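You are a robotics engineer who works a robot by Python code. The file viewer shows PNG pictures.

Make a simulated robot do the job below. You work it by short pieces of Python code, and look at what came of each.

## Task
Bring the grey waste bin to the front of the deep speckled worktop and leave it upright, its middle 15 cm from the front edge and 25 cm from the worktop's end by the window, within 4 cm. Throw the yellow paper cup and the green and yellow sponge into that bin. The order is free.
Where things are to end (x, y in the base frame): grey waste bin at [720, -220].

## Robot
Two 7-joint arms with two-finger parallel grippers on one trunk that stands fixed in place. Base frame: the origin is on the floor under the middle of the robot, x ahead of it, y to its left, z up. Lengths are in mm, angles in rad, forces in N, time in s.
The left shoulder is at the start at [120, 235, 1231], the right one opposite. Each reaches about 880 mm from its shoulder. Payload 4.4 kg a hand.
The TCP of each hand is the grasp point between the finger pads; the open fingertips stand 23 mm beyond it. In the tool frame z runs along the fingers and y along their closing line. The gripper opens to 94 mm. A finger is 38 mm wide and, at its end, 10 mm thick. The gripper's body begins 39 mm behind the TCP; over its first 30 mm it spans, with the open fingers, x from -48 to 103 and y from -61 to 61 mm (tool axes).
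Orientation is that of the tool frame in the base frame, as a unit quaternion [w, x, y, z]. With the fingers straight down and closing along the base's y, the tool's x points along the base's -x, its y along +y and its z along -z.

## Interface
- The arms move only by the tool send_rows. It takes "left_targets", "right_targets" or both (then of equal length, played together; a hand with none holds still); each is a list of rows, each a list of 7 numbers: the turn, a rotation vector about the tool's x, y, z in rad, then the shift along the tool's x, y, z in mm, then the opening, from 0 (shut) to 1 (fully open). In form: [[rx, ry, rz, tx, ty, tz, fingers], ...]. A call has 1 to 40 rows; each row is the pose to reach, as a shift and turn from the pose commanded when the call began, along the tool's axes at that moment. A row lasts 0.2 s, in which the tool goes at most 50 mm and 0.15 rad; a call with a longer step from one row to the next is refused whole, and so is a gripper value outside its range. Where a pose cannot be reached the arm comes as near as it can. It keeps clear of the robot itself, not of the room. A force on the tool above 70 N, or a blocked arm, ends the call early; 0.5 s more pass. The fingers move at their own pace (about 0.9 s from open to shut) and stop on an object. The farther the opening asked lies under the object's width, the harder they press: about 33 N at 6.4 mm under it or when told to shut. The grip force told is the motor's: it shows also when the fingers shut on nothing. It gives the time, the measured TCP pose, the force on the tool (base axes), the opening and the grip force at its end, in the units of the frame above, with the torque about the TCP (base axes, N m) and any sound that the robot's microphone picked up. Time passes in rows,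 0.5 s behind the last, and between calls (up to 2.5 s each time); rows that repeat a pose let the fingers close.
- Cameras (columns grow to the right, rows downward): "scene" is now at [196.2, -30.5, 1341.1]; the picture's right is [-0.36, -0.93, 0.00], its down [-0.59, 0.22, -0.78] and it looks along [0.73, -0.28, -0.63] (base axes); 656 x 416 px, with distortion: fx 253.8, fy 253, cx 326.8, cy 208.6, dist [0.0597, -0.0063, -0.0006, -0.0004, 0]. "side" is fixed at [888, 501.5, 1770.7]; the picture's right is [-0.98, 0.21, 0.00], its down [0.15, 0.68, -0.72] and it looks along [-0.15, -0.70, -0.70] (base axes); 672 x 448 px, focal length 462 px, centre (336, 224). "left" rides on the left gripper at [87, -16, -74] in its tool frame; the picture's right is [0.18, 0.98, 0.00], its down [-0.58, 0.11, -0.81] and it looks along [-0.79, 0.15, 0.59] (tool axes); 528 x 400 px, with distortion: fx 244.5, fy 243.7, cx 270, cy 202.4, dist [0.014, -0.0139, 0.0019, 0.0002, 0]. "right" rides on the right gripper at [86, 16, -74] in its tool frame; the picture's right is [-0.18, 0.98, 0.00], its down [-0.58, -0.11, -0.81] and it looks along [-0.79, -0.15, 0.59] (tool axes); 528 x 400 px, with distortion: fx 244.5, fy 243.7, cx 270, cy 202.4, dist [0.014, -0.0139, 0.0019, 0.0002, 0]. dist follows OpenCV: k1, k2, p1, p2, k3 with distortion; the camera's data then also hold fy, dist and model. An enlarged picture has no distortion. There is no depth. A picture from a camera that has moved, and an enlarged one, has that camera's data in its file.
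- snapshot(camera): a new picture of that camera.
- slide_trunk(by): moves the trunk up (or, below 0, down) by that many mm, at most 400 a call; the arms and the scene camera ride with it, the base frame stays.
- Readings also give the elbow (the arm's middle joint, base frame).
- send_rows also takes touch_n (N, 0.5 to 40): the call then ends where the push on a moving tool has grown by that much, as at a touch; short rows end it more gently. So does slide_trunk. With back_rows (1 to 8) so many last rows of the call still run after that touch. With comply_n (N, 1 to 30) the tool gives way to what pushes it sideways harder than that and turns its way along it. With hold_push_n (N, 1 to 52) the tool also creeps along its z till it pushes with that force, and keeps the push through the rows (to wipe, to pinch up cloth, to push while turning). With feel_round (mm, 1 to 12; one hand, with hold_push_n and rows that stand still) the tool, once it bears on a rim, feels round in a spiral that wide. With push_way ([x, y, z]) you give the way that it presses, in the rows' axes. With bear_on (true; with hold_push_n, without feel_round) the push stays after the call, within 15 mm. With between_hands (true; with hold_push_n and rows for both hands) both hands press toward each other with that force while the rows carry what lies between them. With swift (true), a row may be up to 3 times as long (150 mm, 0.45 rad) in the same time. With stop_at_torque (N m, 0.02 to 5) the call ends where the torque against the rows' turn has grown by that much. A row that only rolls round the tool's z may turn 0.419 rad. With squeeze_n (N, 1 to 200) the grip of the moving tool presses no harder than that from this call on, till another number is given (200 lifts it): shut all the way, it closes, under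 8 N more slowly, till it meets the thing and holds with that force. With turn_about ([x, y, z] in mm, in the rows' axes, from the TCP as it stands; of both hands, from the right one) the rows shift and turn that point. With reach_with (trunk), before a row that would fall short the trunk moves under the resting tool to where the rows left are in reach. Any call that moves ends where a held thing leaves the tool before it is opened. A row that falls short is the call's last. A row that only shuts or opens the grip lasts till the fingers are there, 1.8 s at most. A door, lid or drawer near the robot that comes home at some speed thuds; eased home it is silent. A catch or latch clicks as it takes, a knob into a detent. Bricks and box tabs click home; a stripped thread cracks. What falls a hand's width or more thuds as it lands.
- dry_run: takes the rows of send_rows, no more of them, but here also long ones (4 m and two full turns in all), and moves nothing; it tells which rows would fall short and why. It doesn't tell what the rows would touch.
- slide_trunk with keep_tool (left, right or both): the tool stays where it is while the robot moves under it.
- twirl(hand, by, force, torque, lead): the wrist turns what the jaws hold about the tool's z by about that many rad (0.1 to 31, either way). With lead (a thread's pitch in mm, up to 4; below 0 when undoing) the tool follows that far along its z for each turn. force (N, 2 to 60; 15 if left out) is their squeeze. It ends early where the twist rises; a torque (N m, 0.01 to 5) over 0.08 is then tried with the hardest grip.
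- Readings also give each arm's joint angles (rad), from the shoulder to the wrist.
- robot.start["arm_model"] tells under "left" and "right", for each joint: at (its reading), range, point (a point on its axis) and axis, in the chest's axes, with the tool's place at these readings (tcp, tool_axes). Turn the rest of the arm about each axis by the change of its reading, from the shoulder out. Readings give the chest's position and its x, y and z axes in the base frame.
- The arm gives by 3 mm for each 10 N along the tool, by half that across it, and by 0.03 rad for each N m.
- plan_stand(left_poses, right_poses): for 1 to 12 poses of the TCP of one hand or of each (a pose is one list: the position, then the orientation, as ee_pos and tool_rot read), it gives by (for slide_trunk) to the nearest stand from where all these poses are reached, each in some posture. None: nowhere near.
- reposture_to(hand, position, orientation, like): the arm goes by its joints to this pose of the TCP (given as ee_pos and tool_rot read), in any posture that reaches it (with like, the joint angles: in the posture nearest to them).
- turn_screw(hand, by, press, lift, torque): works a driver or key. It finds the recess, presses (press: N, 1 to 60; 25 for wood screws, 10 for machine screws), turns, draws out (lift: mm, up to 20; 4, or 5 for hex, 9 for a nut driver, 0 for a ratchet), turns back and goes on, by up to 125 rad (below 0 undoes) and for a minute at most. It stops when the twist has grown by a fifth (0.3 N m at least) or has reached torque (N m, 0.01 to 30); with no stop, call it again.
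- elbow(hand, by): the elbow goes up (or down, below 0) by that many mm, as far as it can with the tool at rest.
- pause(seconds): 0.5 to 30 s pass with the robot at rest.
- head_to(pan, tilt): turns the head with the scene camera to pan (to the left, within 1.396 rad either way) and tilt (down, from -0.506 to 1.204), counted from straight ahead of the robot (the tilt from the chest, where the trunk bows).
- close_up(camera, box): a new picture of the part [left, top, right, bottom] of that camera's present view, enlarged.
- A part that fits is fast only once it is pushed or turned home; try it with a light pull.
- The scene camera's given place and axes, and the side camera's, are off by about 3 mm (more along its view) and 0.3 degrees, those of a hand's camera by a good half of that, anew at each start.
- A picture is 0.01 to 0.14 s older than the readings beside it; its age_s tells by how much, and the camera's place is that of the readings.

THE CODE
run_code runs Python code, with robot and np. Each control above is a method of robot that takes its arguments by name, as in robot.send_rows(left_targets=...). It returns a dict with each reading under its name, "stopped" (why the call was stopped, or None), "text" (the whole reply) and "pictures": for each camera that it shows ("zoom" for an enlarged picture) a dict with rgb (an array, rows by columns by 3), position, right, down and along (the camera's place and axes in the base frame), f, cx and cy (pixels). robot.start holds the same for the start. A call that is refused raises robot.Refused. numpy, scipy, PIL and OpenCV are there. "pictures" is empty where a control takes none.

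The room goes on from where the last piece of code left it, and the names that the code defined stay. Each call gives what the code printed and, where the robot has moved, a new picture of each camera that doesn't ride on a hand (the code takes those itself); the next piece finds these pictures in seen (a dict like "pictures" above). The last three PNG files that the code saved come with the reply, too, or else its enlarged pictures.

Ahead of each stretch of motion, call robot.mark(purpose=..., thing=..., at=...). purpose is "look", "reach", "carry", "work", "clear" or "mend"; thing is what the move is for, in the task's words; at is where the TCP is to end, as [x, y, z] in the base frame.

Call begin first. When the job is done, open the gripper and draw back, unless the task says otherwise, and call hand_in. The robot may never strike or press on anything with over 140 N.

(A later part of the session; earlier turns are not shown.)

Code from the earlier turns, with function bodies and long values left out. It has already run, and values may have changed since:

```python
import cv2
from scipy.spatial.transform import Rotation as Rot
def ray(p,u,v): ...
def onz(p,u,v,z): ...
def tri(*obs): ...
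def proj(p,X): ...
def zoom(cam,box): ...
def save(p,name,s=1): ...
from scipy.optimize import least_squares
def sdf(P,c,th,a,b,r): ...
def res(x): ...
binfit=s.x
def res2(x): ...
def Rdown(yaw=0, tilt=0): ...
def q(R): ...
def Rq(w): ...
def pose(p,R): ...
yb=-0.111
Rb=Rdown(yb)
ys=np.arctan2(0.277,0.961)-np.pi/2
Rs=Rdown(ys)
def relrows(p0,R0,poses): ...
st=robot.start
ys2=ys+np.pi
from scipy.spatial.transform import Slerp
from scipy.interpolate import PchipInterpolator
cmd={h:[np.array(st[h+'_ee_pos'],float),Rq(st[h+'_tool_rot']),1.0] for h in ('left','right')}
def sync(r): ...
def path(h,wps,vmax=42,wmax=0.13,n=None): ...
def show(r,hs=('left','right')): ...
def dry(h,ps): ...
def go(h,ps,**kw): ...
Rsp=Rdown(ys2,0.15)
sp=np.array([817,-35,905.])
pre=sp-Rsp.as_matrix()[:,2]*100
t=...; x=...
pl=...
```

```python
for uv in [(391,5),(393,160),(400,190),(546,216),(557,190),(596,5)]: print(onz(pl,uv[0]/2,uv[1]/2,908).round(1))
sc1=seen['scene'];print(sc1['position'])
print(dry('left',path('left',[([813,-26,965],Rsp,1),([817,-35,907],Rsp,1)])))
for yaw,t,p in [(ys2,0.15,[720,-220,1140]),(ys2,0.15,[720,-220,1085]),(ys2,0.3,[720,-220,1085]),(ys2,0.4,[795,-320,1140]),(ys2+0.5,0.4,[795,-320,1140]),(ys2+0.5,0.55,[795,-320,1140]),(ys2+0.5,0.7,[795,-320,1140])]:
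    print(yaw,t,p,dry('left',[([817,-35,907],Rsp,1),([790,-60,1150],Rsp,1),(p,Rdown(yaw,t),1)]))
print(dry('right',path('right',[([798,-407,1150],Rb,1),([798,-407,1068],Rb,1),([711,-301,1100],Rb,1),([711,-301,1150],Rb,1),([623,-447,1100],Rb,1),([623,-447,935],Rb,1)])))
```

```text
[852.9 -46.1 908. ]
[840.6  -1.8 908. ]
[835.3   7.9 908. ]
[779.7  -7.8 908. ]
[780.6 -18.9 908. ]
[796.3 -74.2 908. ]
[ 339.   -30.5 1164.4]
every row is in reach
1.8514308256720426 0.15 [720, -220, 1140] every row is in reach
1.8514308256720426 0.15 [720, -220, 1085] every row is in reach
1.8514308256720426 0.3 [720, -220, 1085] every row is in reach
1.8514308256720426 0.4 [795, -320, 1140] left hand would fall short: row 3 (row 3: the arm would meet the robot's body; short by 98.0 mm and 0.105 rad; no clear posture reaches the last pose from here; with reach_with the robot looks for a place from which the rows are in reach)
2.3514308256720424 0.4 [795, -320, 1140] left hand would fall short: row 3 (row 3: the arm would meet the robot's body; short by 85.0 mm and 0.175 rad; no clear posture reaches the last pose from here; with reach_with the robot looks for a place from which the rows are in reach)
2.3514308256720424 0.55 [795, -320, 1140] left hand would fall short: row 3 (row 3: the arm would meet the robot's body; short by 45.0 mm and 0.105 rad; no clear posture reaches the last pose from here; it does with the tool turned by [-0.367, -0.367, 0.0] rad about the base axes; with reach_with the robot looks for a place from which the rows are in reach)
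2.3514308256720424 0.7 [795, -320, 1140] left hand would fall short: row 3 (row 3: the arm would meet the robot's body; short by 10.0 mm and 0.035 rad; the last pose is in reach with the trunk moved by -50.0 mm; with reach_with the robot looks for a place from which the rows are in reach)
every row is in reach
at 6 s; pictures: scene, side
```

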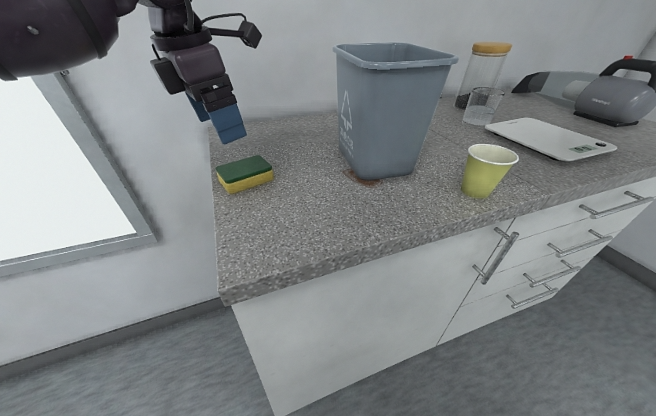

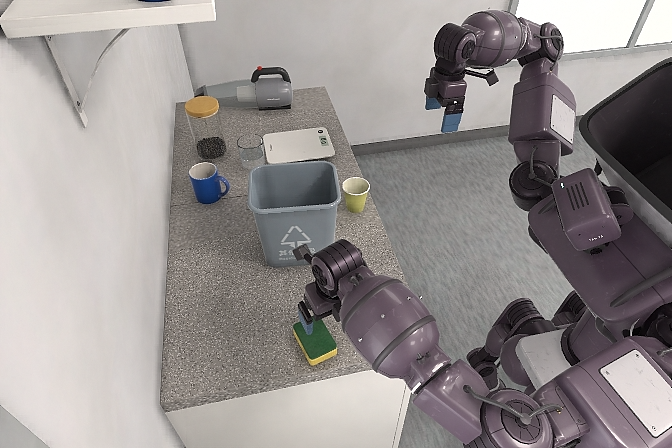

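```python
robot.mark(purpose='reach',thing='green and yellow sponge',at=[818,-37,906])
ps=path('left',[([814,-28,962],Rsp,1),([818,-37,906],Rsp,1)],vmax=28)
r=go('left',ps)
if not r['stopped'] and abs(r['left_force'][2])<5:
    r=go('left',[([818,-37,906],Rsp,0)],squeeze_n=10)
    pl=robot.snapshot(camera='left')['pictures']['left'];save(pl,'l.png',2)
```

```text
t 7.7 stopped None
left ee_pos=[819.5, -38.0, 901.6] tool_rot=[0.046, 0.797, -0.6, 0.056] force=[-0.5, -0.3, 0.4] moment=[-0.02, -0.02, 0.0] grip_width=94.3 grip_force=0.1 joint angles=[2.162, 0.653, -1.281, 1.232, -1.559, 1.459, -0.236] elbow=[616.4, 271.7, 1054.8]
   left joints allow a turn about the tool's z of: [2.618, -3.142]
   trunk travel left (down, up): [-65.0, 323.0]
   chest position: [192.6, 0.1, 1056.8]
t 11.2 stopped None
left ee_pos=[819.4, -38.0, 901.7] tool_rot=[0.045, 0.797, -0.6, 0.057] force=[0.1, -0.6, 0.2] moment=[0.03, 0.02, -0.03] grip_width=54.5 grip_force=5.4 joint angles=[2.162, 0.654, -1.281, 1.234, -1.559, 1.459, -0.236] elbow=[616.4, 271.7, 1054.8]
   left joints allow a turn about the tool's z of: [2.618, -3.142]
   trunk travel left (down, up): [-65.0, 323.0]
   chest position: [192.5, 0.1, 1056.8]
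at 11 s; pictures: scene, side, l.png
```

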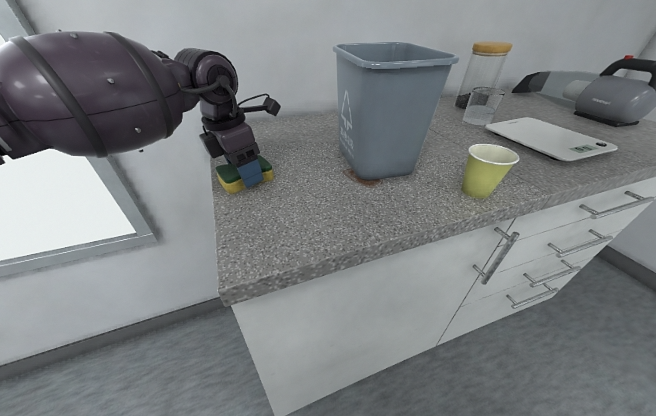

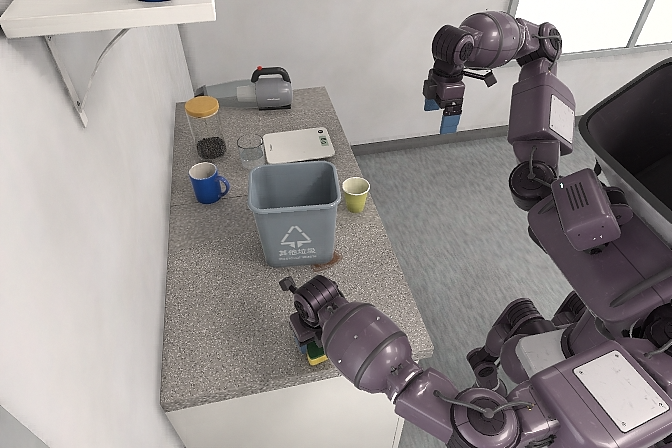

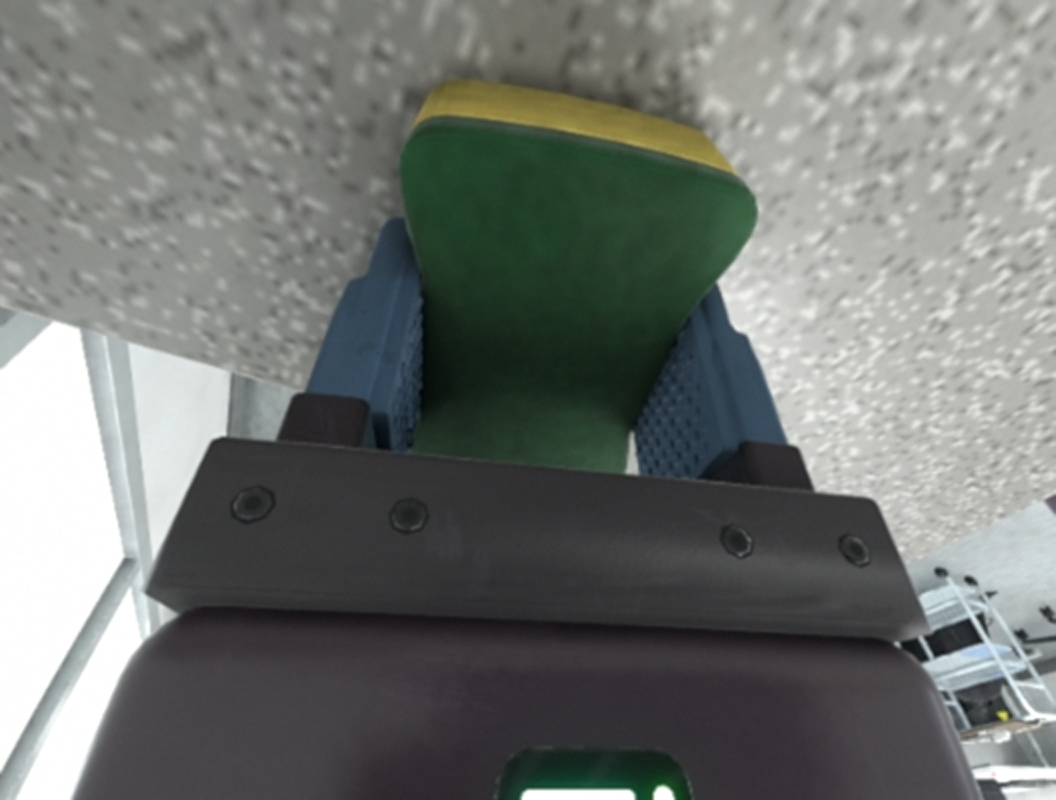

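```python
print(r['right_ee_pos'],r['right_tool_rot'])
cmd['left'][0]=np.array([820,-38.2,901.]);cmd['right'][0]=np.array([435.7,-396.9,1184.7]);cmd['right'][1]=Rdown(0)
robot.mark(purpose='carry',thing='green and yellow sponge',at=[775,-20,1145])
ps=path('left',[([815,-35,960],Rsp,0),([775,-20,1145],Rsp,0)])
r=go('left',ps)
if not r['stopped'] and r['left_grip_width']>25:
    robot.mark(purpose='reach',thing='grey waste bin',at=[798,-407,1072])
    ps=path('right',[([740,-407,1170],Rb,0.6),([798,-407,1140],Rb,0.55)])
    t=dry('right',ps);print(t)
    if t.startswith('every'):
        r=go('right',ps)
        pr=robot.snapshot(camera='right')['pictures']['right'];save(pr,'r.png',2)
```

```text
[437.5, -396.0, 1184.8] [0.0, 0.0, 1.0, 0.002]
t 13.8 stopped None
left ee_pos=[776.4, -20.5, 1144.1] tool_rot=[0.045, 0.798, -0.598, 0.056] force=[0.5, -0.5, -0.5] moment=[0.05, -0.04, 0.0] grip_width=54.9 grip_force=5.3 joint angles=[2.485, 0.737, -1.159, 1.23, -1.346, 1.785, -0.175] elbow=[598.4, 273.4, 1178.8]
   left joints allow a turn about the tool's z of: [2.793, -3.316]
   trunk travel left (down, up): [-65.0, 323.0]
   chest position: [193.3, -0.0, 1055.3]
every row is in reach
t 16.9 stopped None
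right ee_pos=[799.4, -404.1, 1142.2] tool_rot=[0.002, 0.056, 0.998, -0.002] force=[-0.6, -0.4, 0.0] moment=[0.01, 0.01, 0.02] grip_width=50.9 grip_force=0.1 joint angles=[-0.19, 2.56, 0.813, 0.972, 2.25, -1.66, 0.271] elbow=[457.3, -430.9, 1252.8]
   right joints allow a turn about the tool's z of: [2.618, -3.316]
   trunk travel left (down, up): [-65.0, 323.0]
   chest position: [191.9, -1.2, 1056.7]
at 17 s; pictures: scene, side, r.png
```

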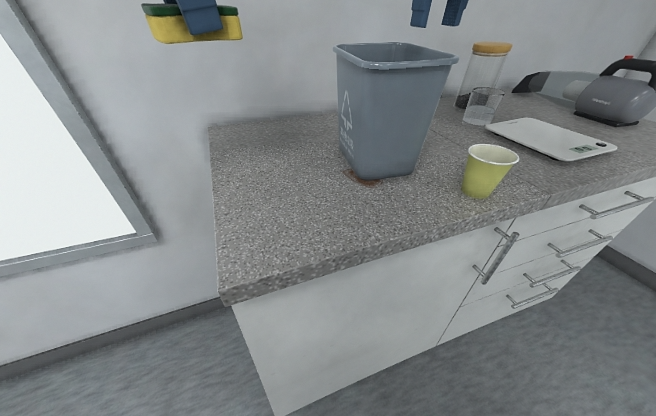

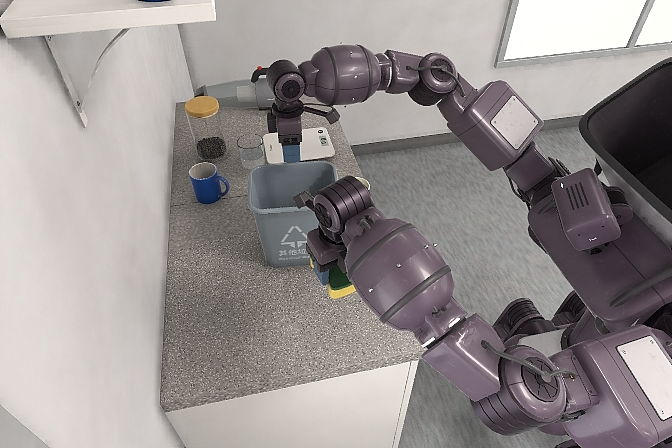

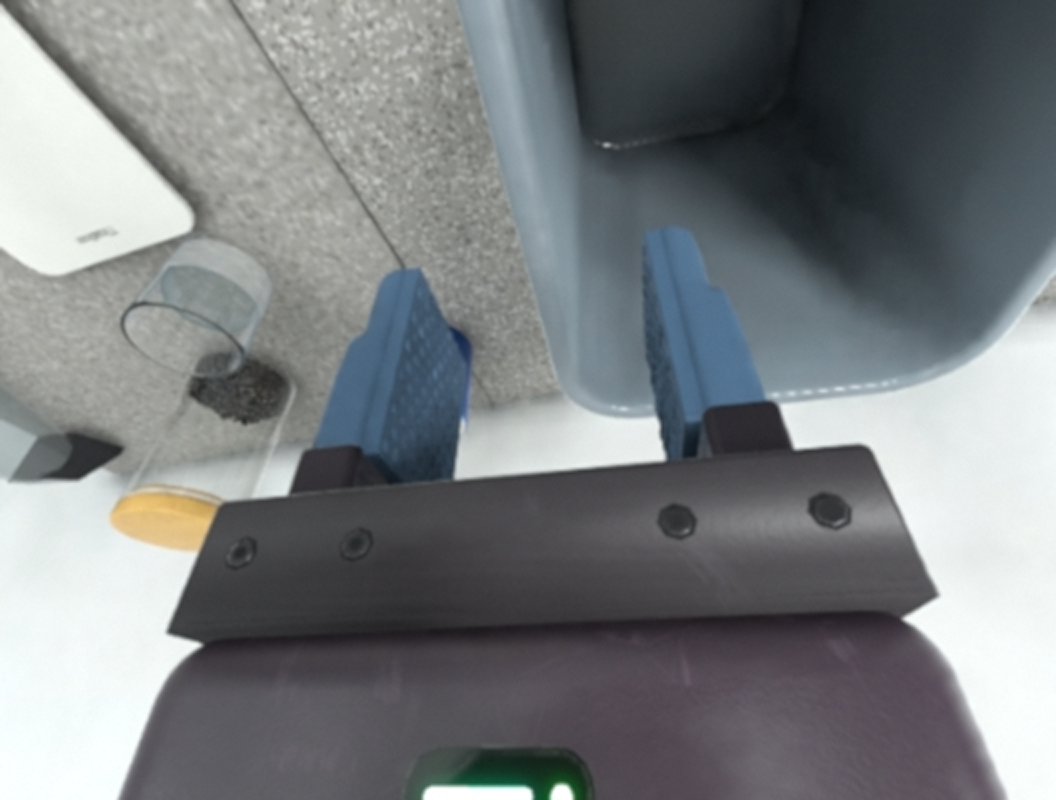

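```python
for uv in [(457,3),(493,140),(530,280),(556,375),(500,3),(580,400),(625,414),(850,394),(950,372),(1040,290)]:
    P=onz(pr,uv[0]/2,uv[1]/2,1087);print(P.round(1),sdf(P[None],binfit[:2],*binfit[2:6]).round(1))
z1=zoom('scene',[400,25,480,85]);save(z1,'a.png',1.5)
print(dry('right',path('right',[([798,-408,1075],Rb,1),([798,-408,1110],Rb,1),([711,-301,1110],Rb,1),([711,-301,1072],Rb,1)])))
```

```text
[ 740.9 -405.8 1087. ] [4.8]
[ 769.4 -408.9 1087. ] [4.8]
[ 815.2 -413.8 1087. ] [4.6]
[ 865.3 -418.8 1087. ] [4.]
[ 743.6 -397.2 1087. ] [-4.]
[ 885.  -413.3 1087. ] [1.7]
[ 901.5 -396.1 1087. ] [1.3]
[ 914.3 -301.  1087. ] [1.8]
[ 909.6 -265.  1087. ] [2.6]
[ 868.8 -250.6 1087. ] [0.7]
every row is in reach
at 17 s; pictures: scene, side, a.png
```

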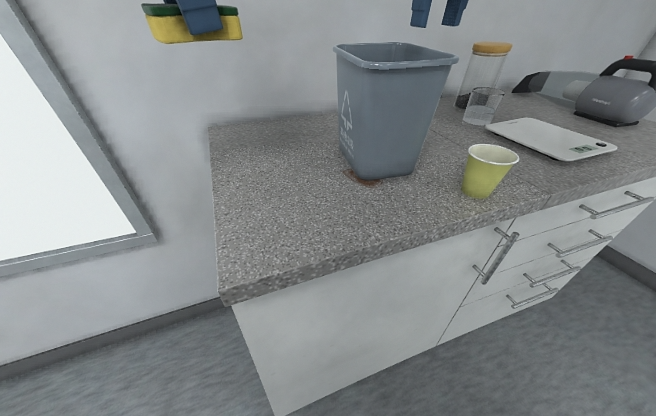

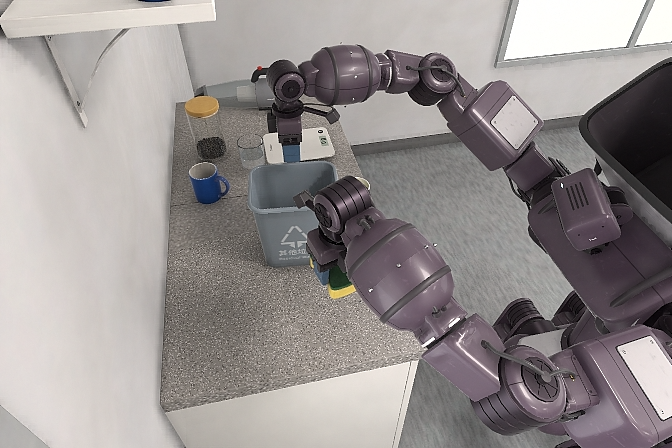

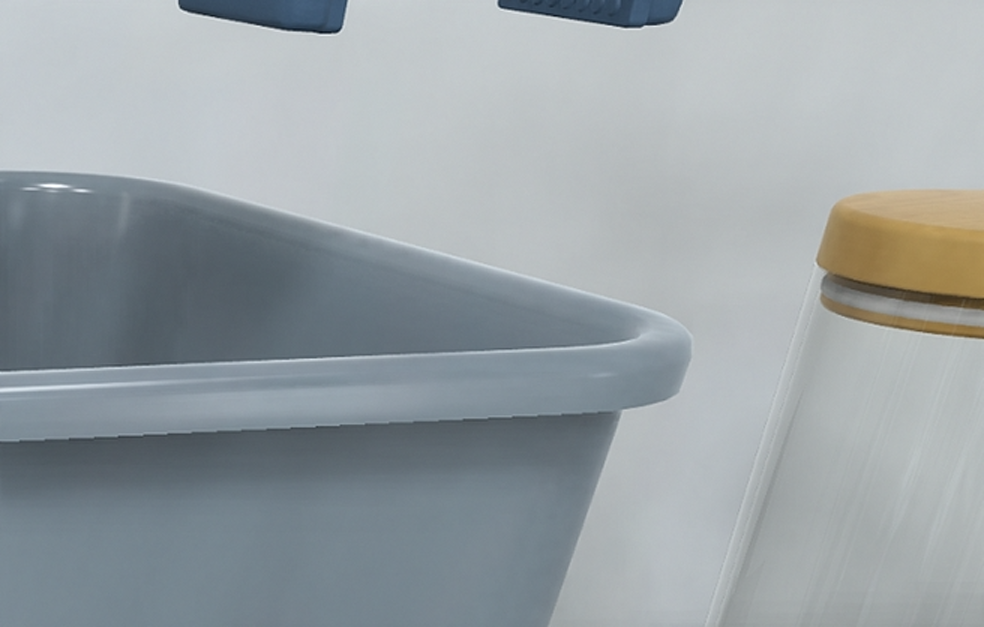

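```python
robot.mark(purpose='reach',thing='grey waste bin',at=[798,-407,1071])
gp=np.array([797,-408.5,1069.])
r=go('right',path('right',[(gp,Rb,0.55)],vmax=24))
if not r['stopped'] and np.linalg.norm(r['right_force'])<4:
    r=go('right',[(gp,Rb,0)])
    pr=robot.snapshot(camera='right')['pictures']['right'];save(pr,'r.png',2)
    z1=zoom('scene',[320,0,480,110]);save(z1,'a.png',1.5)
```

```text
t 18.5 stopped None
right ee_pos=[799.7, -407.3, 1068.6] tool_rot=[0.002, 0.056, 0.998, -0.002] force=[0.5, -0.6, 0.2] moment=[0.02, 0.01, -0.01] grip_width=50.9 grip_force=0.1 joint angles=[-0.284, 2.482, 0.873, 1.127, 2.176, -1.531, 0.34] elbow=[455.5, -460.5, 1227.4]
   right joints allow a turn about the tool's z of: [2.618, -3.316]
   trunk travel left (down, up): [-65.0, 323.0]
   chest position: [192.4, -0.1, 1056.2]
t 20.2 stopped None
right ee_pos=[798.6, -406.6, 1071.7] tool_rot=[0.002, 0.056, 0.998, 0.011] force=[-1.0, -0.3, 5.5] moment=[0.71, -0.14, 0.02] grip_width=9.7 grip_force=33.0 joint angles=[-0.288, 2.477, 0.881, 1.119, 2.194, -1.531, 0.332] elbow=[454.3, -460.1, 1225.5]
   right joints allow a turn about the tool's z of: [2.618, -3.316]
   trunk travel left (down, up): [-65.0, 323.0]
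   chest position: [190.5, 0.9, 1057.5]
at 20 s; pictures: scene, side, r.png, a.png
```

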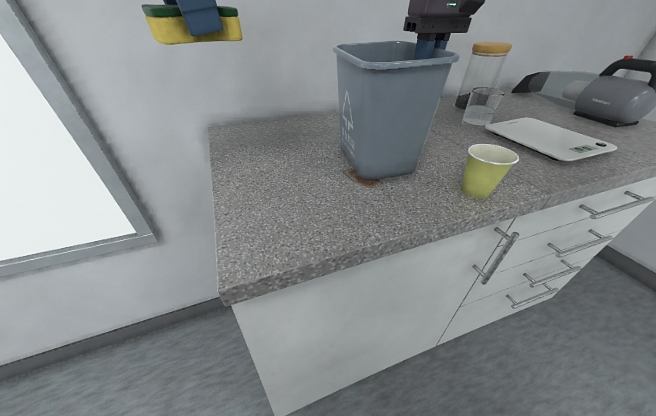

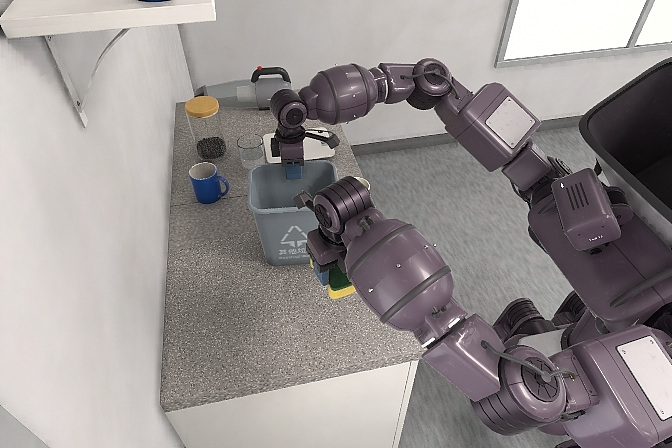

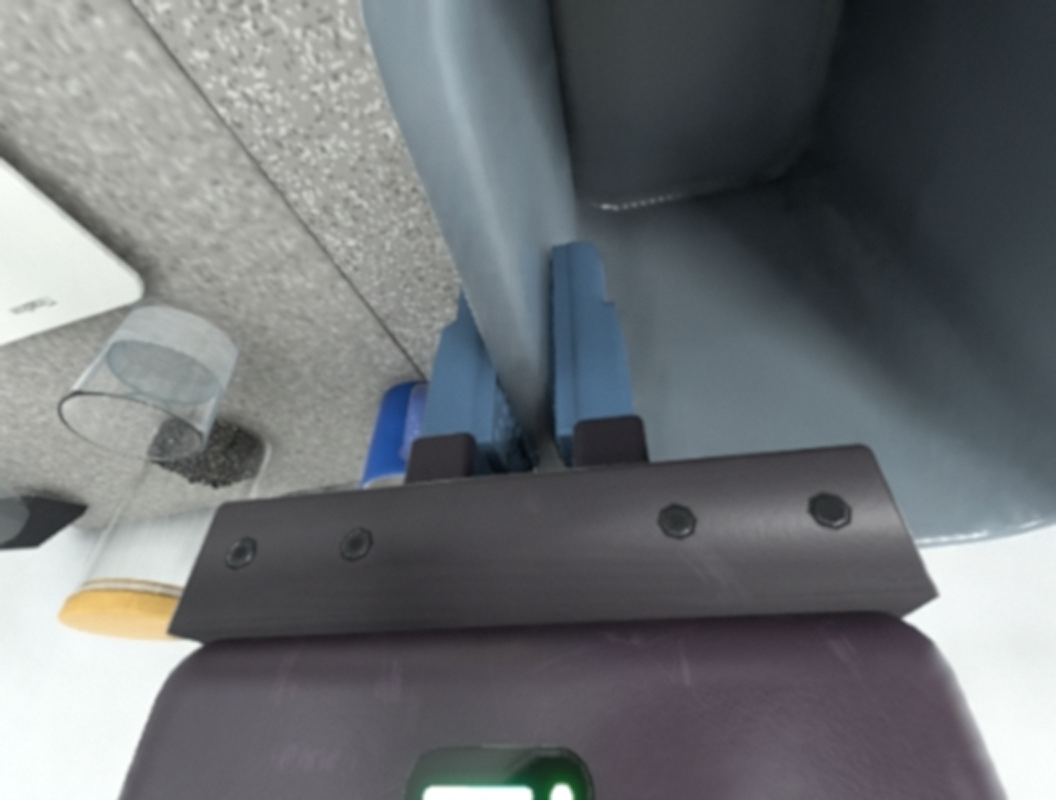

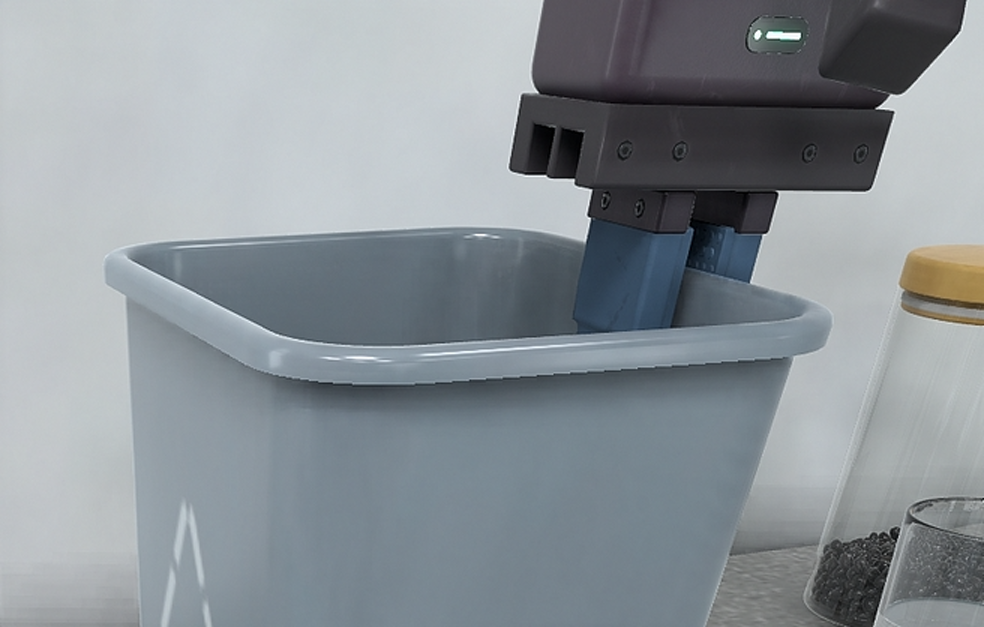

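```python
robot.mark(purpose='carry',thing='grey waste bin',at=[711,-300,1071])
bx=np.array([np.cos(yb),np.sin(yb),0])
Rb2=Rot.from_rotvec(bx*0.07)*Rb
r=go('right',path('right',[(gp+[0,2,35],Rb2,0)],vmax=16))
z1=zoom('scene',[310,10,480,200]);save(z1,'a.png',1.5)
```

```text
t 21.3 stopped None
right ee_pos=[800.2, -406.0, 1105.2] tool_rot=[0.001, 0.056, 0.998, 0.033] force=[-0.2, -1.4, -2.2] moment=[-0.2, 0.01, 0.02] grip_width=9.1 grip_force=32.6 joint angles=[-0.262, 2.492, 0.902, 1.047, 2.236, -1.599, 0.304] elbow=[455.6, -455.2, 1231.0]
   right joints allow a turn about the tool's z of: [2.618, -3.316]
   trunk travel left (down, up): [-65.0, 323.0]
   chest position: [192.3, 0.9, 1055.2]
at 21 s; pictures: scene, side, a.png
```

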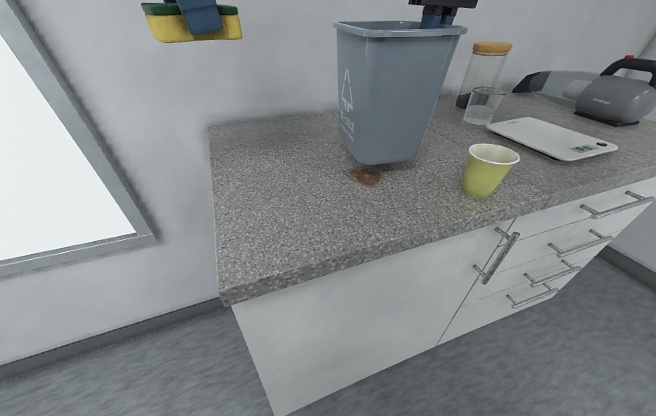

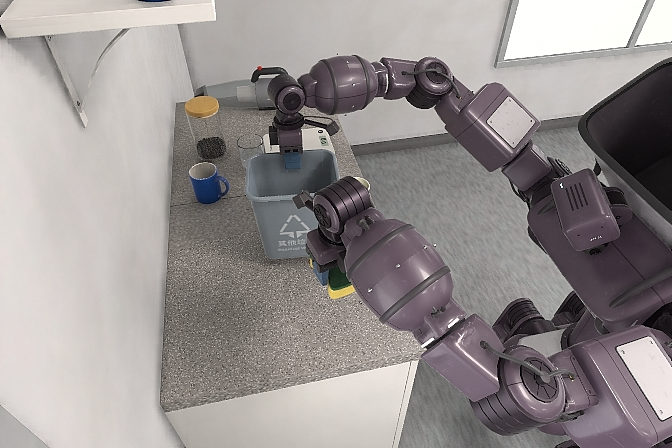

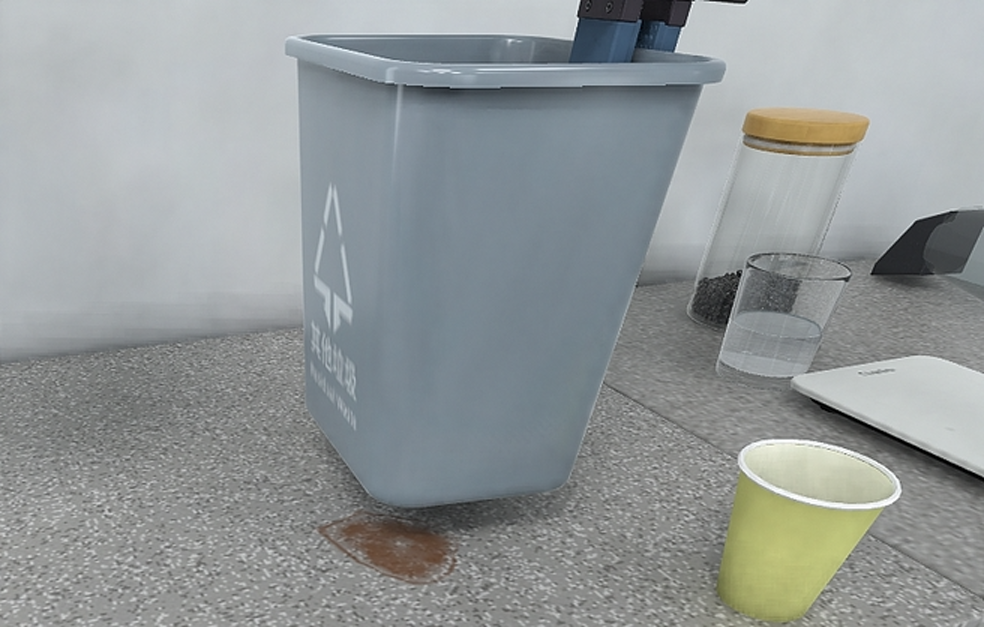

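```python
tp=np.array([708.5,-300,1068.5])
ps=path('right',[([722,-316,1102],Rb2,0),(tp+[0,0,10],Rb2,0)],vmax=24)+[(tp+[0,0,5],Rb2,0),(tp+[0,0,2],Rb2,0),(tp,Rb2,0)]
t=dry('right',ps);print(t)
if t.startswith('every'):
    robot.mark(purpose='carry',thing='grey waste bin',at=[711,-300,1069])
    r=go('right',ps)
    z1=zoom('scene',[230,10,480,230]);save(z1,'a.png',1.5)
```

```text
every row is in reach
t 24.0 stopped None
right ee_pos=[710.4, -299.5, 1069.6] tool_rot=[0.002, 0.056, 0.998, 0.034] force=[-1.0, 0.2, -2.8] moment=[-0.16, 0.01, -0.02] grip_width=9.1 grip_force=33.0 joint angles=[-0.087, 2.367, 0.888, 1.632, 2.178, -1.447, 0.726] elbow=[409.5, -491.5, 1239.8]
   right joints allow a turn about the tool's z of: [2.443, -3.84]
   trunk travel left (down, up): [-65.0, 323.0]
   chest position: [192.2, 0.9, 1055.3]
at 24 s; pictures: scene, side, a.png
```

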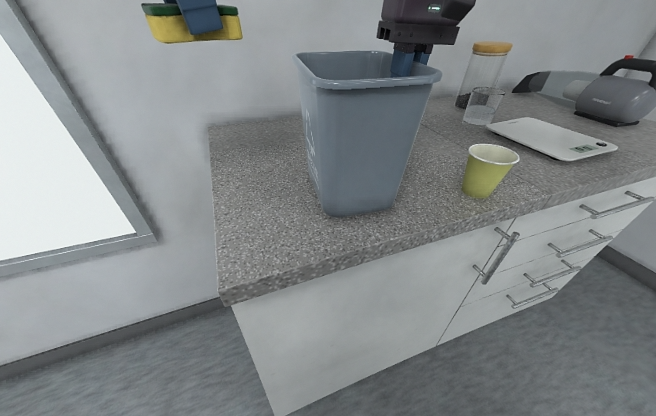

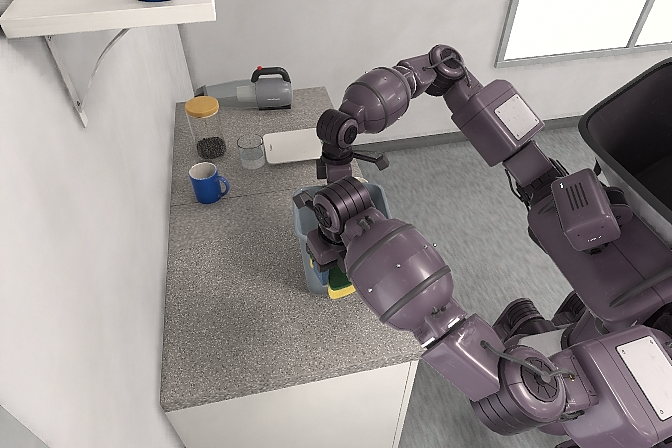

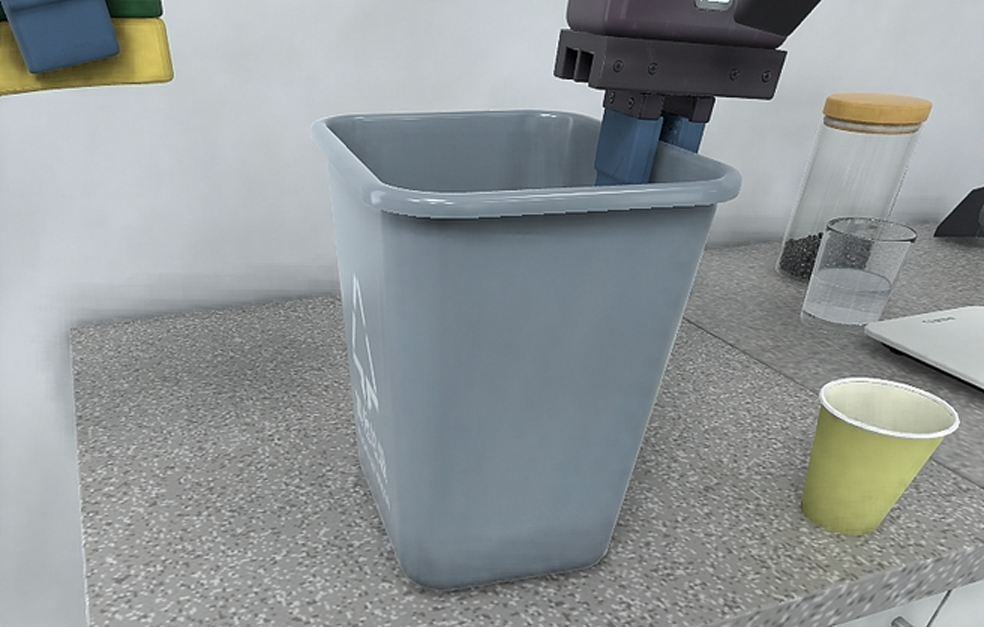

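```python
r=go('right',[(tp-[0,0,d],Rb2,0) for d in (1.5,3,4.5,6)],touch_n=3)
Rc=Rdown(-0.05)
print(dry('right',path('right',[([709,-303,1135],Rb,0.7),([660,-410,1115],Rc,1),([623,-447,1030],Rc,1),([623,-447,935],Rc,1)])))
```

```text
t 25.2 stopped stopped in row 3 (right hand): the force on the tool changed by as much as was asked; the commanded pose now lies on the row's line, as far along as the tool got
right ee_pos=[710.0, -301.1, 1068.9] tool_rot=[0.002, 0.056, 0.998, 0.034] force=[-0.4, -0.1, -1.7] moment=[-0.18, 0.0, 0.01] grip_width=9.1 grip_force=32.8 joint angles=[-0.087, 2.365, 0.888, 1.634, 2.178, -1.445, 0.726] elbow=[409.5, -491.5, 1239.8]
   right joints allow a turn about the tool's z of: [2.443, -3.84]
   trunk travel left (down, up): [-66.0, 323.0]
   chest position: [192.1, 0.9, 1055.3]
   stopped in row 3 (right hand): the force on the tool changed by as much as was asked; the commanded pose now lies on the row's line, as far along as the tool got
every row is in reach
at 25 s; pictures: scene, side
```

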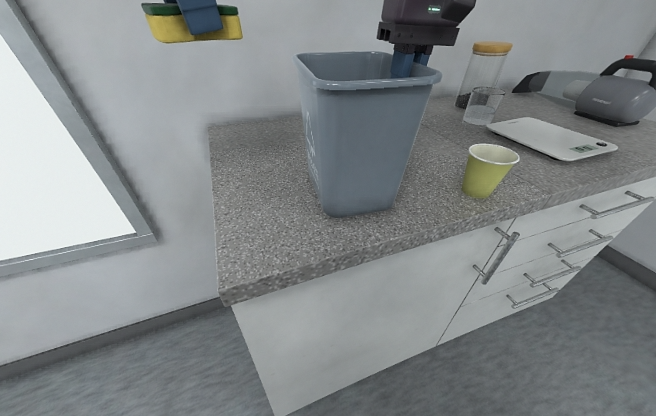

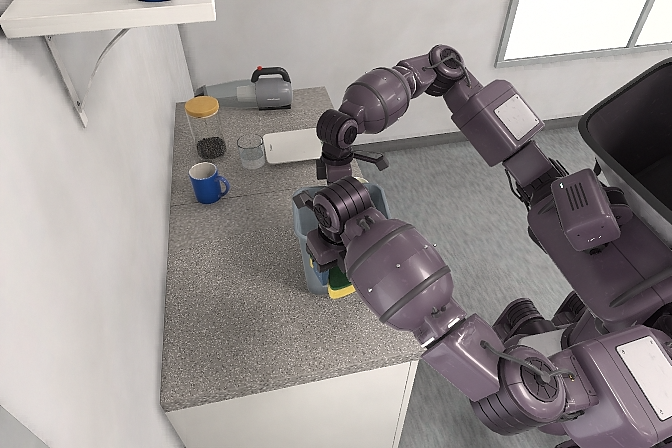

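```python
cmd['right'][0]=tp-[0,0,1];cmd['right'][1]=Rb2
robot.mark(purpose='clear',thing='grey waste bin',at=[708,-305,1130])
r=go('right',[(cmd['right'][0],Rb2,0.55)])
if r['right_grip_width']>40:
    robot.mark(purpose='reach',thing='yellow paper cup',at=[623,-447,940])
    Rc=Rb
    ps=path('right',[([708,-304,1128],Rb,0.7),([670,-385,1130],Rc,1),([628,-442,1075],Rc,1),([622,-447,1015],Rc,1)],vmax=36)
    r=go('right',ps)
    pr=robot.snapshot(camera='right')['pictures']['right'];save(pr,'r.png',2)
    z1=zoom('scene',[430,70,570,210]);save(z1,'a.png',1.5)
```

```text
t 26.2 stopped None
right ee_pos=[709.7, -301.2, 1068.7] tool_rot=[0.002, 0.055, 0.998, 0.036] force=[-0.2, 1.0, 1.1] moment=[0.03, 0.0, -0.01] grip_width=52.0 grip_force=0.1 joint angles=[-0.087, 2.365, 0.888, 1.634, 2.18, -1.443, 0.724] elbow=[409.5, -491.5, 1239.8]
   right joints allow a turn about the tool's z of: [2.443, -3.84]
   trunk travel left (down, up): [-66.0, 323.0]
   chest position: [192.0, 0.8, 1055.4]
t 29.0 stopped None
right ee_pos=[622.4, -445.3, 1016.1] tool_rot=[0.0, 0.055, 0.998, 0.001] force=[0.8, -0.2, -0.7] moment=[-0.01, -0.03, -0.02] grip_width=93.7 grip_force=0.1 joint angles=[0.131, 1.88, 0.745, 1.873, 1.855, -1.663, 0.642] elbow=[312.1, -591.3, 1137.1]
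   right joints allow a turn about the tool's z of: [2.269, -3.665]
   trunk travel left (down, up): [-66.0, 323.0]
   chest position: [192.0, 1.0, 1055.4]
at 29 s; pictures: scene, side, r.png, a.png
```

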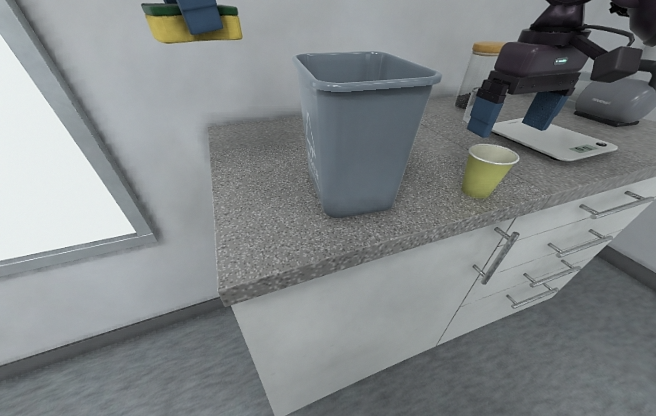

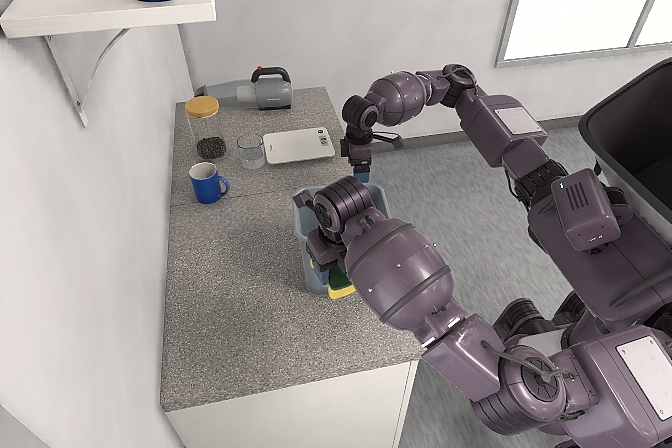

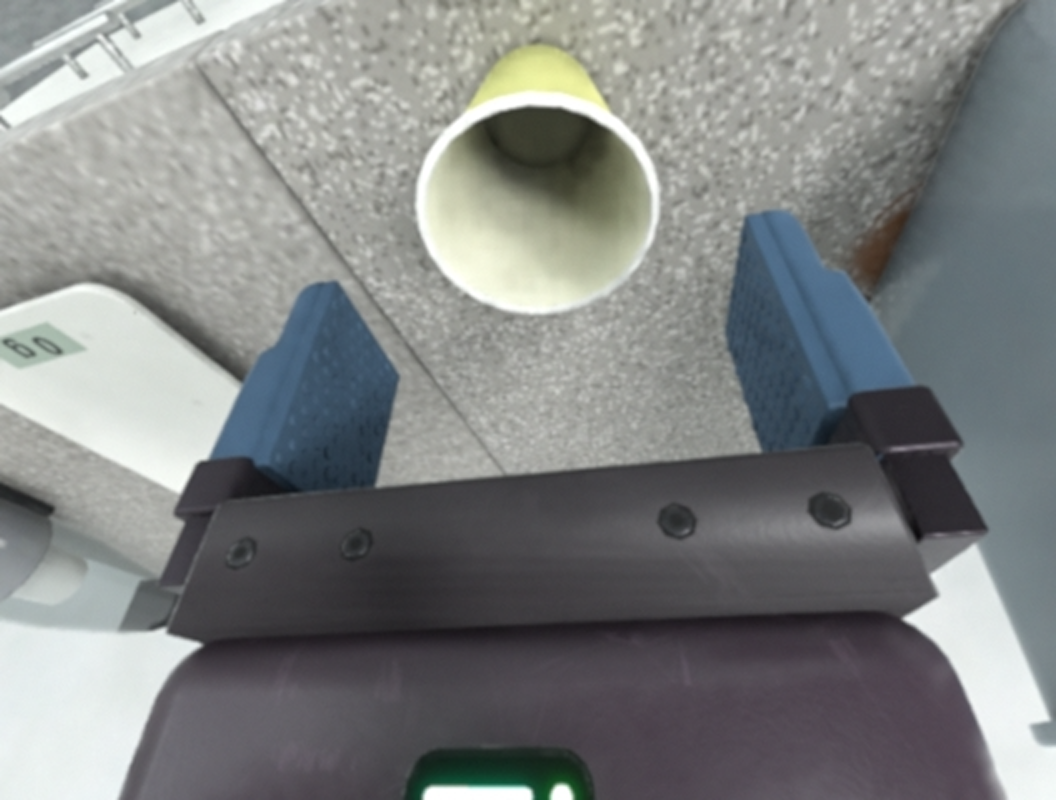

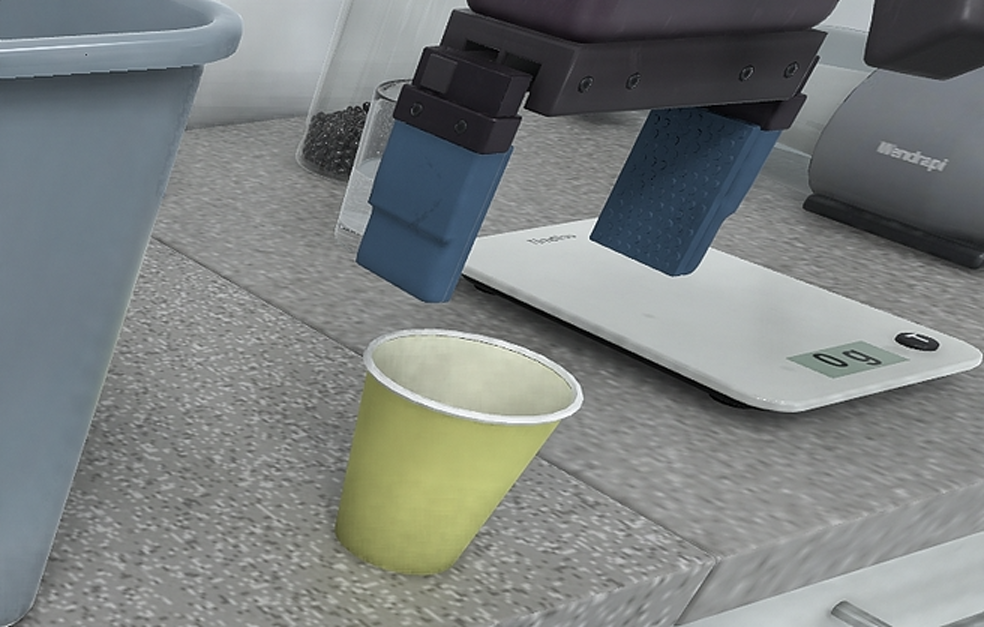

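```python
ph=[(421,205),(440,148),(480,112),(540,98),(600,115),(640,152),(656,200),(640,258),(600,295),(540,312),(480,297),(438,260)]
pa=[(366,358),(385,338),(420,332),(480,339),(540,360),(579,396),(560,414),(520,419),(450,409),(395,385)]
def res3(x):
    P=np.array([onz(pr,u/2,v/2,x[3]) for u,v in ph]+[onz(z1,u/1.5,v/1.5,x[3]) for u,v in pa])
    return np.linalg.norm(P[:,:2]-x[:2],axis=1)-x[2]
s=least_squares(res3,[623,-447,38,953]);print(s.x.round(1),s.fun.round(1));cup=s.x
def rrect(c,th,a,b,r,z):
    pts=[]
    for k,(sx,sy) in enumerate([(1,1),(-1,1),(-1,-1),(1,-1)]):
        for t in np.linspace(k*np.pi/2,(k+1)*np.pi/2,8): pts.append([sx*(a-r)+r*np.cos(t),sy*(b-r)+r*np.sin(t),0])
    return Rot.from_euler('z',th).apply(pts)+[c[0],c[1],z]
z2=zoom('scene',[280,35,450,130]);im=cv2.resize(np.array(z2['rgb'],np.uint8),None,fx=1.5,fy=1.5)
cv2.polylines(im,[(proj(z2,rrect([720,-220],*binfit[2:]))*1.5).astype(np.int32)],True,(255,0,0),1);save(im,'a.png')
```

```text
[ 624.3 -447.    36.3  952.7] [-0.1 -0.3  0.1  0.2 -0.   0.1  0.2  0.2  0.2  0.7  0.2  0.   0.7 -0.1
  0.1 -0.8 -1.   0.9  0.6  0.  -0.4 -1.5]
at 29 s; pictures: a.png
```

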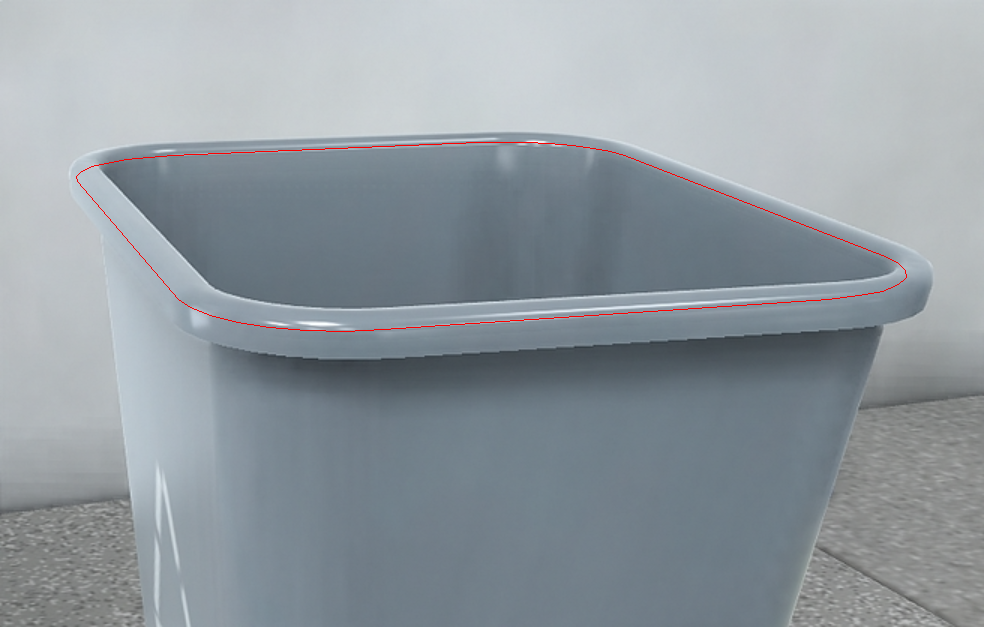

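```python
Rd=Rdown(ys2,0.2)
ps=path('left',[([728,-195,1142],Rd,0),([720,-218,1122],Rd,0),([720,-220,1083],Rd,0)],vmax=34)
t=dry('left',ps);print(t)
if t.startswith('every'):
    robot.mark(purpose='carry',thing='green and yellow sponge',at=[720,-220,1083])
    r=go('left',ps)
    pl=robot.snapshot(camera='left')['pictures']['left'];save(pl,'l.png',2)
```

```text
every row is in reach
t 31.4 stopped None
left ee_pos=[720.0, -221.0, 1080.2] tool_rot=[0.059, 0.796, -0.597, 0.076] force=[-0.6, 0.1, -1.1] moment=[-0.03, 0.02, 0.0] grip_width=48.7 grip_force=7.9 joint angles=[2.505, 0.323, -1.208, 1.035, -1.424, 1.609, 0.002] elbow=[589.1, 120.3, 1158.9]
   left joints allow a turn about the tool's z of: [2.967, -2.967]
   trunk travel left (down, up): [-66.0, 323.0]
   chest position: [192.1, 0.9, 1055.4]
at 31 s; pictures: scene, side, l.png
```

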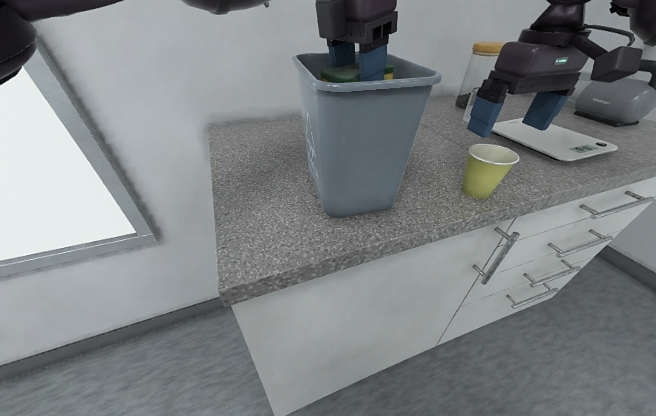

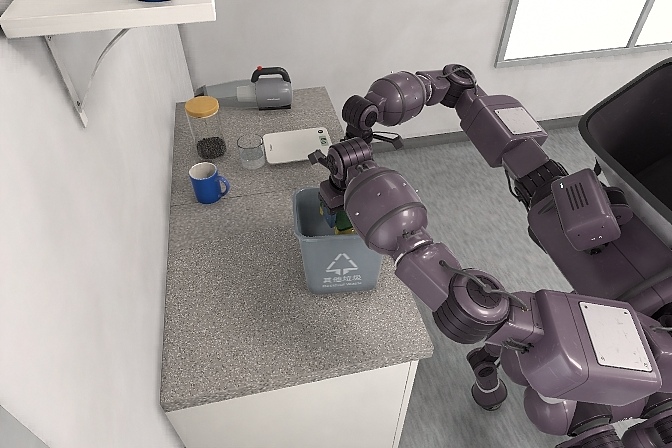

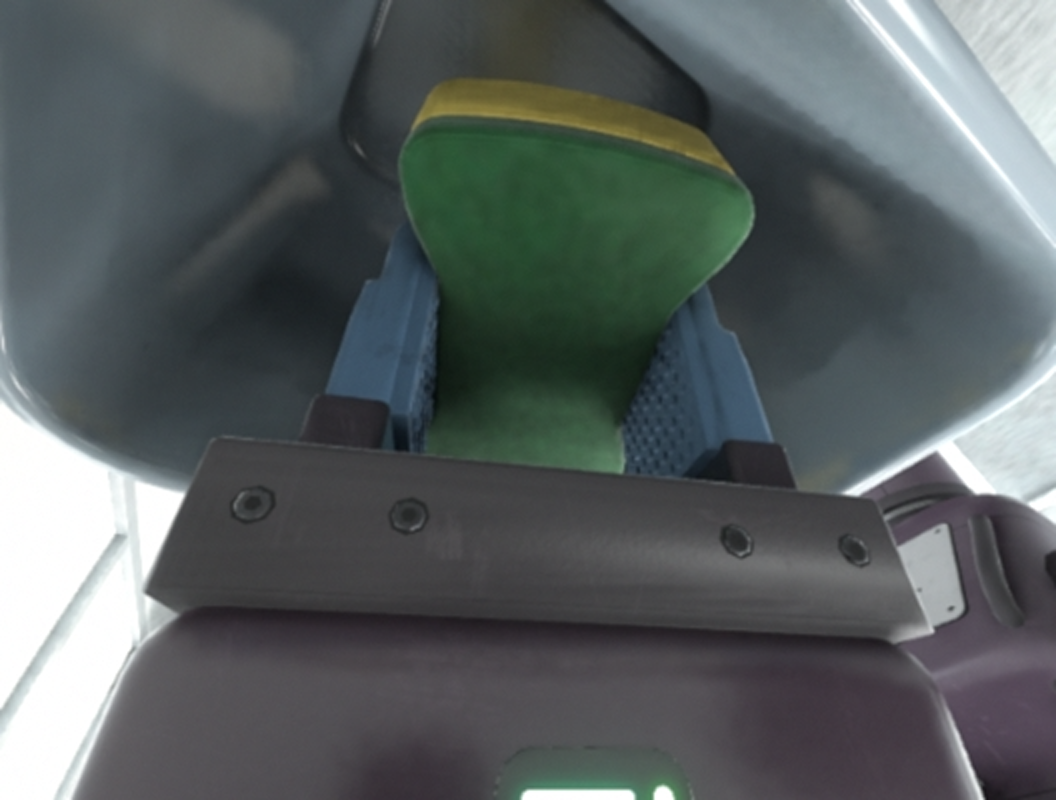

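```python
robot.mark(purpose='clear',thing='green and yellow sponge',at=[660,60,1160])
r=go('left',[(cmd['left'][0],Rd,1)])
pl=robot.snapshot(camera='left')['pictures']['left'];save(pl,'l.png',2)
ps=path('left',[([718,-212,1132],Rd,1),([705,-150,1155],Rd,1),([660,60,1160],Rd,1)])
t=dry('left',ps);print(t)
if t.startswith('every') and r['left_grip_width']>80:
    r=go('left',ps)
    if not r['stopped']:
        robot.mark(purpose='reach',thing='yellow paper cup',at=[624,-447,942])
        cp=np.array([623.8,-447.8,942])
        r=go('right',path('right',[(cp,Rc,1)],vmax=24))
        pr=robot.snapshot(camera='right')['pictures']['right'];save(pr,'r0.png',2)
        if not r['stopped'] and np.linalg.norm(r['right_force'])<3:
            r=go('right',[(cp,Rc,0.66)],squeeze_n=8)
            pr=robot.snapshot(camera='right')['pictures']['right'];save(pr,'r.png',2)
```

```text
t 32.6 stopped None
left ee_pos=[719.8, -220.6, 1080.2] tool_rot=[0.06, 0.796, -0.597, 0.075] force=[-0.8, 0.3, 0.1] moment=[-0.02, -0.01, -0.02] grip_width=93.9 grip_force=0.1 joint angles=[2.506, 0.323, -1.208, 1.035, -1.424, 1.611, 0.002] elbow=[589.1, 120.3, 1158.9]
   left joints allow a turn about the tool's z of: [2.967, -2.967]
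   trunk travel left (down, up): [-66.0, 323.0]
   chest position: [192.0, 1.0, 1055.4]
   heard: thud
every row is in reach
t 35.1 stopped None
left ee_pos=[660.0, 56.9, 1162.7] tool_rot=[0.059, 0.796, -0.597, 0.076] force=[-0.2, 0.0, 0.1] moment=[0.0, -0.01, -0.01] grip_width=93.9 grip_force=0.1 joint angles=[2.405, 1.045, -1.007, 1.766, -1.206, 1.78, 0.087] elbow=[563.8, 394.2, 1173.8]
   left joints allow a turn about the tool's z of: [3.142, -3.142]
   trunk travel left (down, up): [-66.0, 323.0]
   chest position: [192.1, -0.9, 1056.8]
t 36.5 stopped None
right ee_pos=[624.6, -447.5, 941.7] tool_rot=[0.0, 0.055, 0.998, 0.001] force=[0.6, -0.2, -0.9] moment=[0.03, 0.0, 0.0] grip_width=93.7 grip_force=0.1 joint angles=[0.051, 1.888, 0.618, 1.913, 1.798, -1.461, 0.637] elbow=[313.0, -596.0, 1134.7]
   right joints allow a turn about the tool's z of: [2.269, -3.665]
   trunk travel left (down, up): [-66.0, 323.0]
   chest position: [192.2, -0.8, 1056.7]
t 38.7 stopped None
right ee_pos=[624.5, -447.6, 941.9] tool_rot=[0.0, 0.055, 0.998, 0.001] force=[0.7, 1.1, 0.0] moment=[-0.03, 0.0, -0.01] grip_width=69.8 grip_force=4.4 joint angles=[0.051, 1.887, 0.618, 1.913, 1.798, -1.461, 0.637] elbow=[311.5, -591.2, 1133.8]
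   right joints allow a turn about the tool's z of: [2.269, -3.665]
   trunk travel left (down, up): [-66.0, 323.0]
   chest position: [192.2, -0.8, 1056.8]
at 39 s; pictures: scene, side, l.png, r0.png, r.png
```

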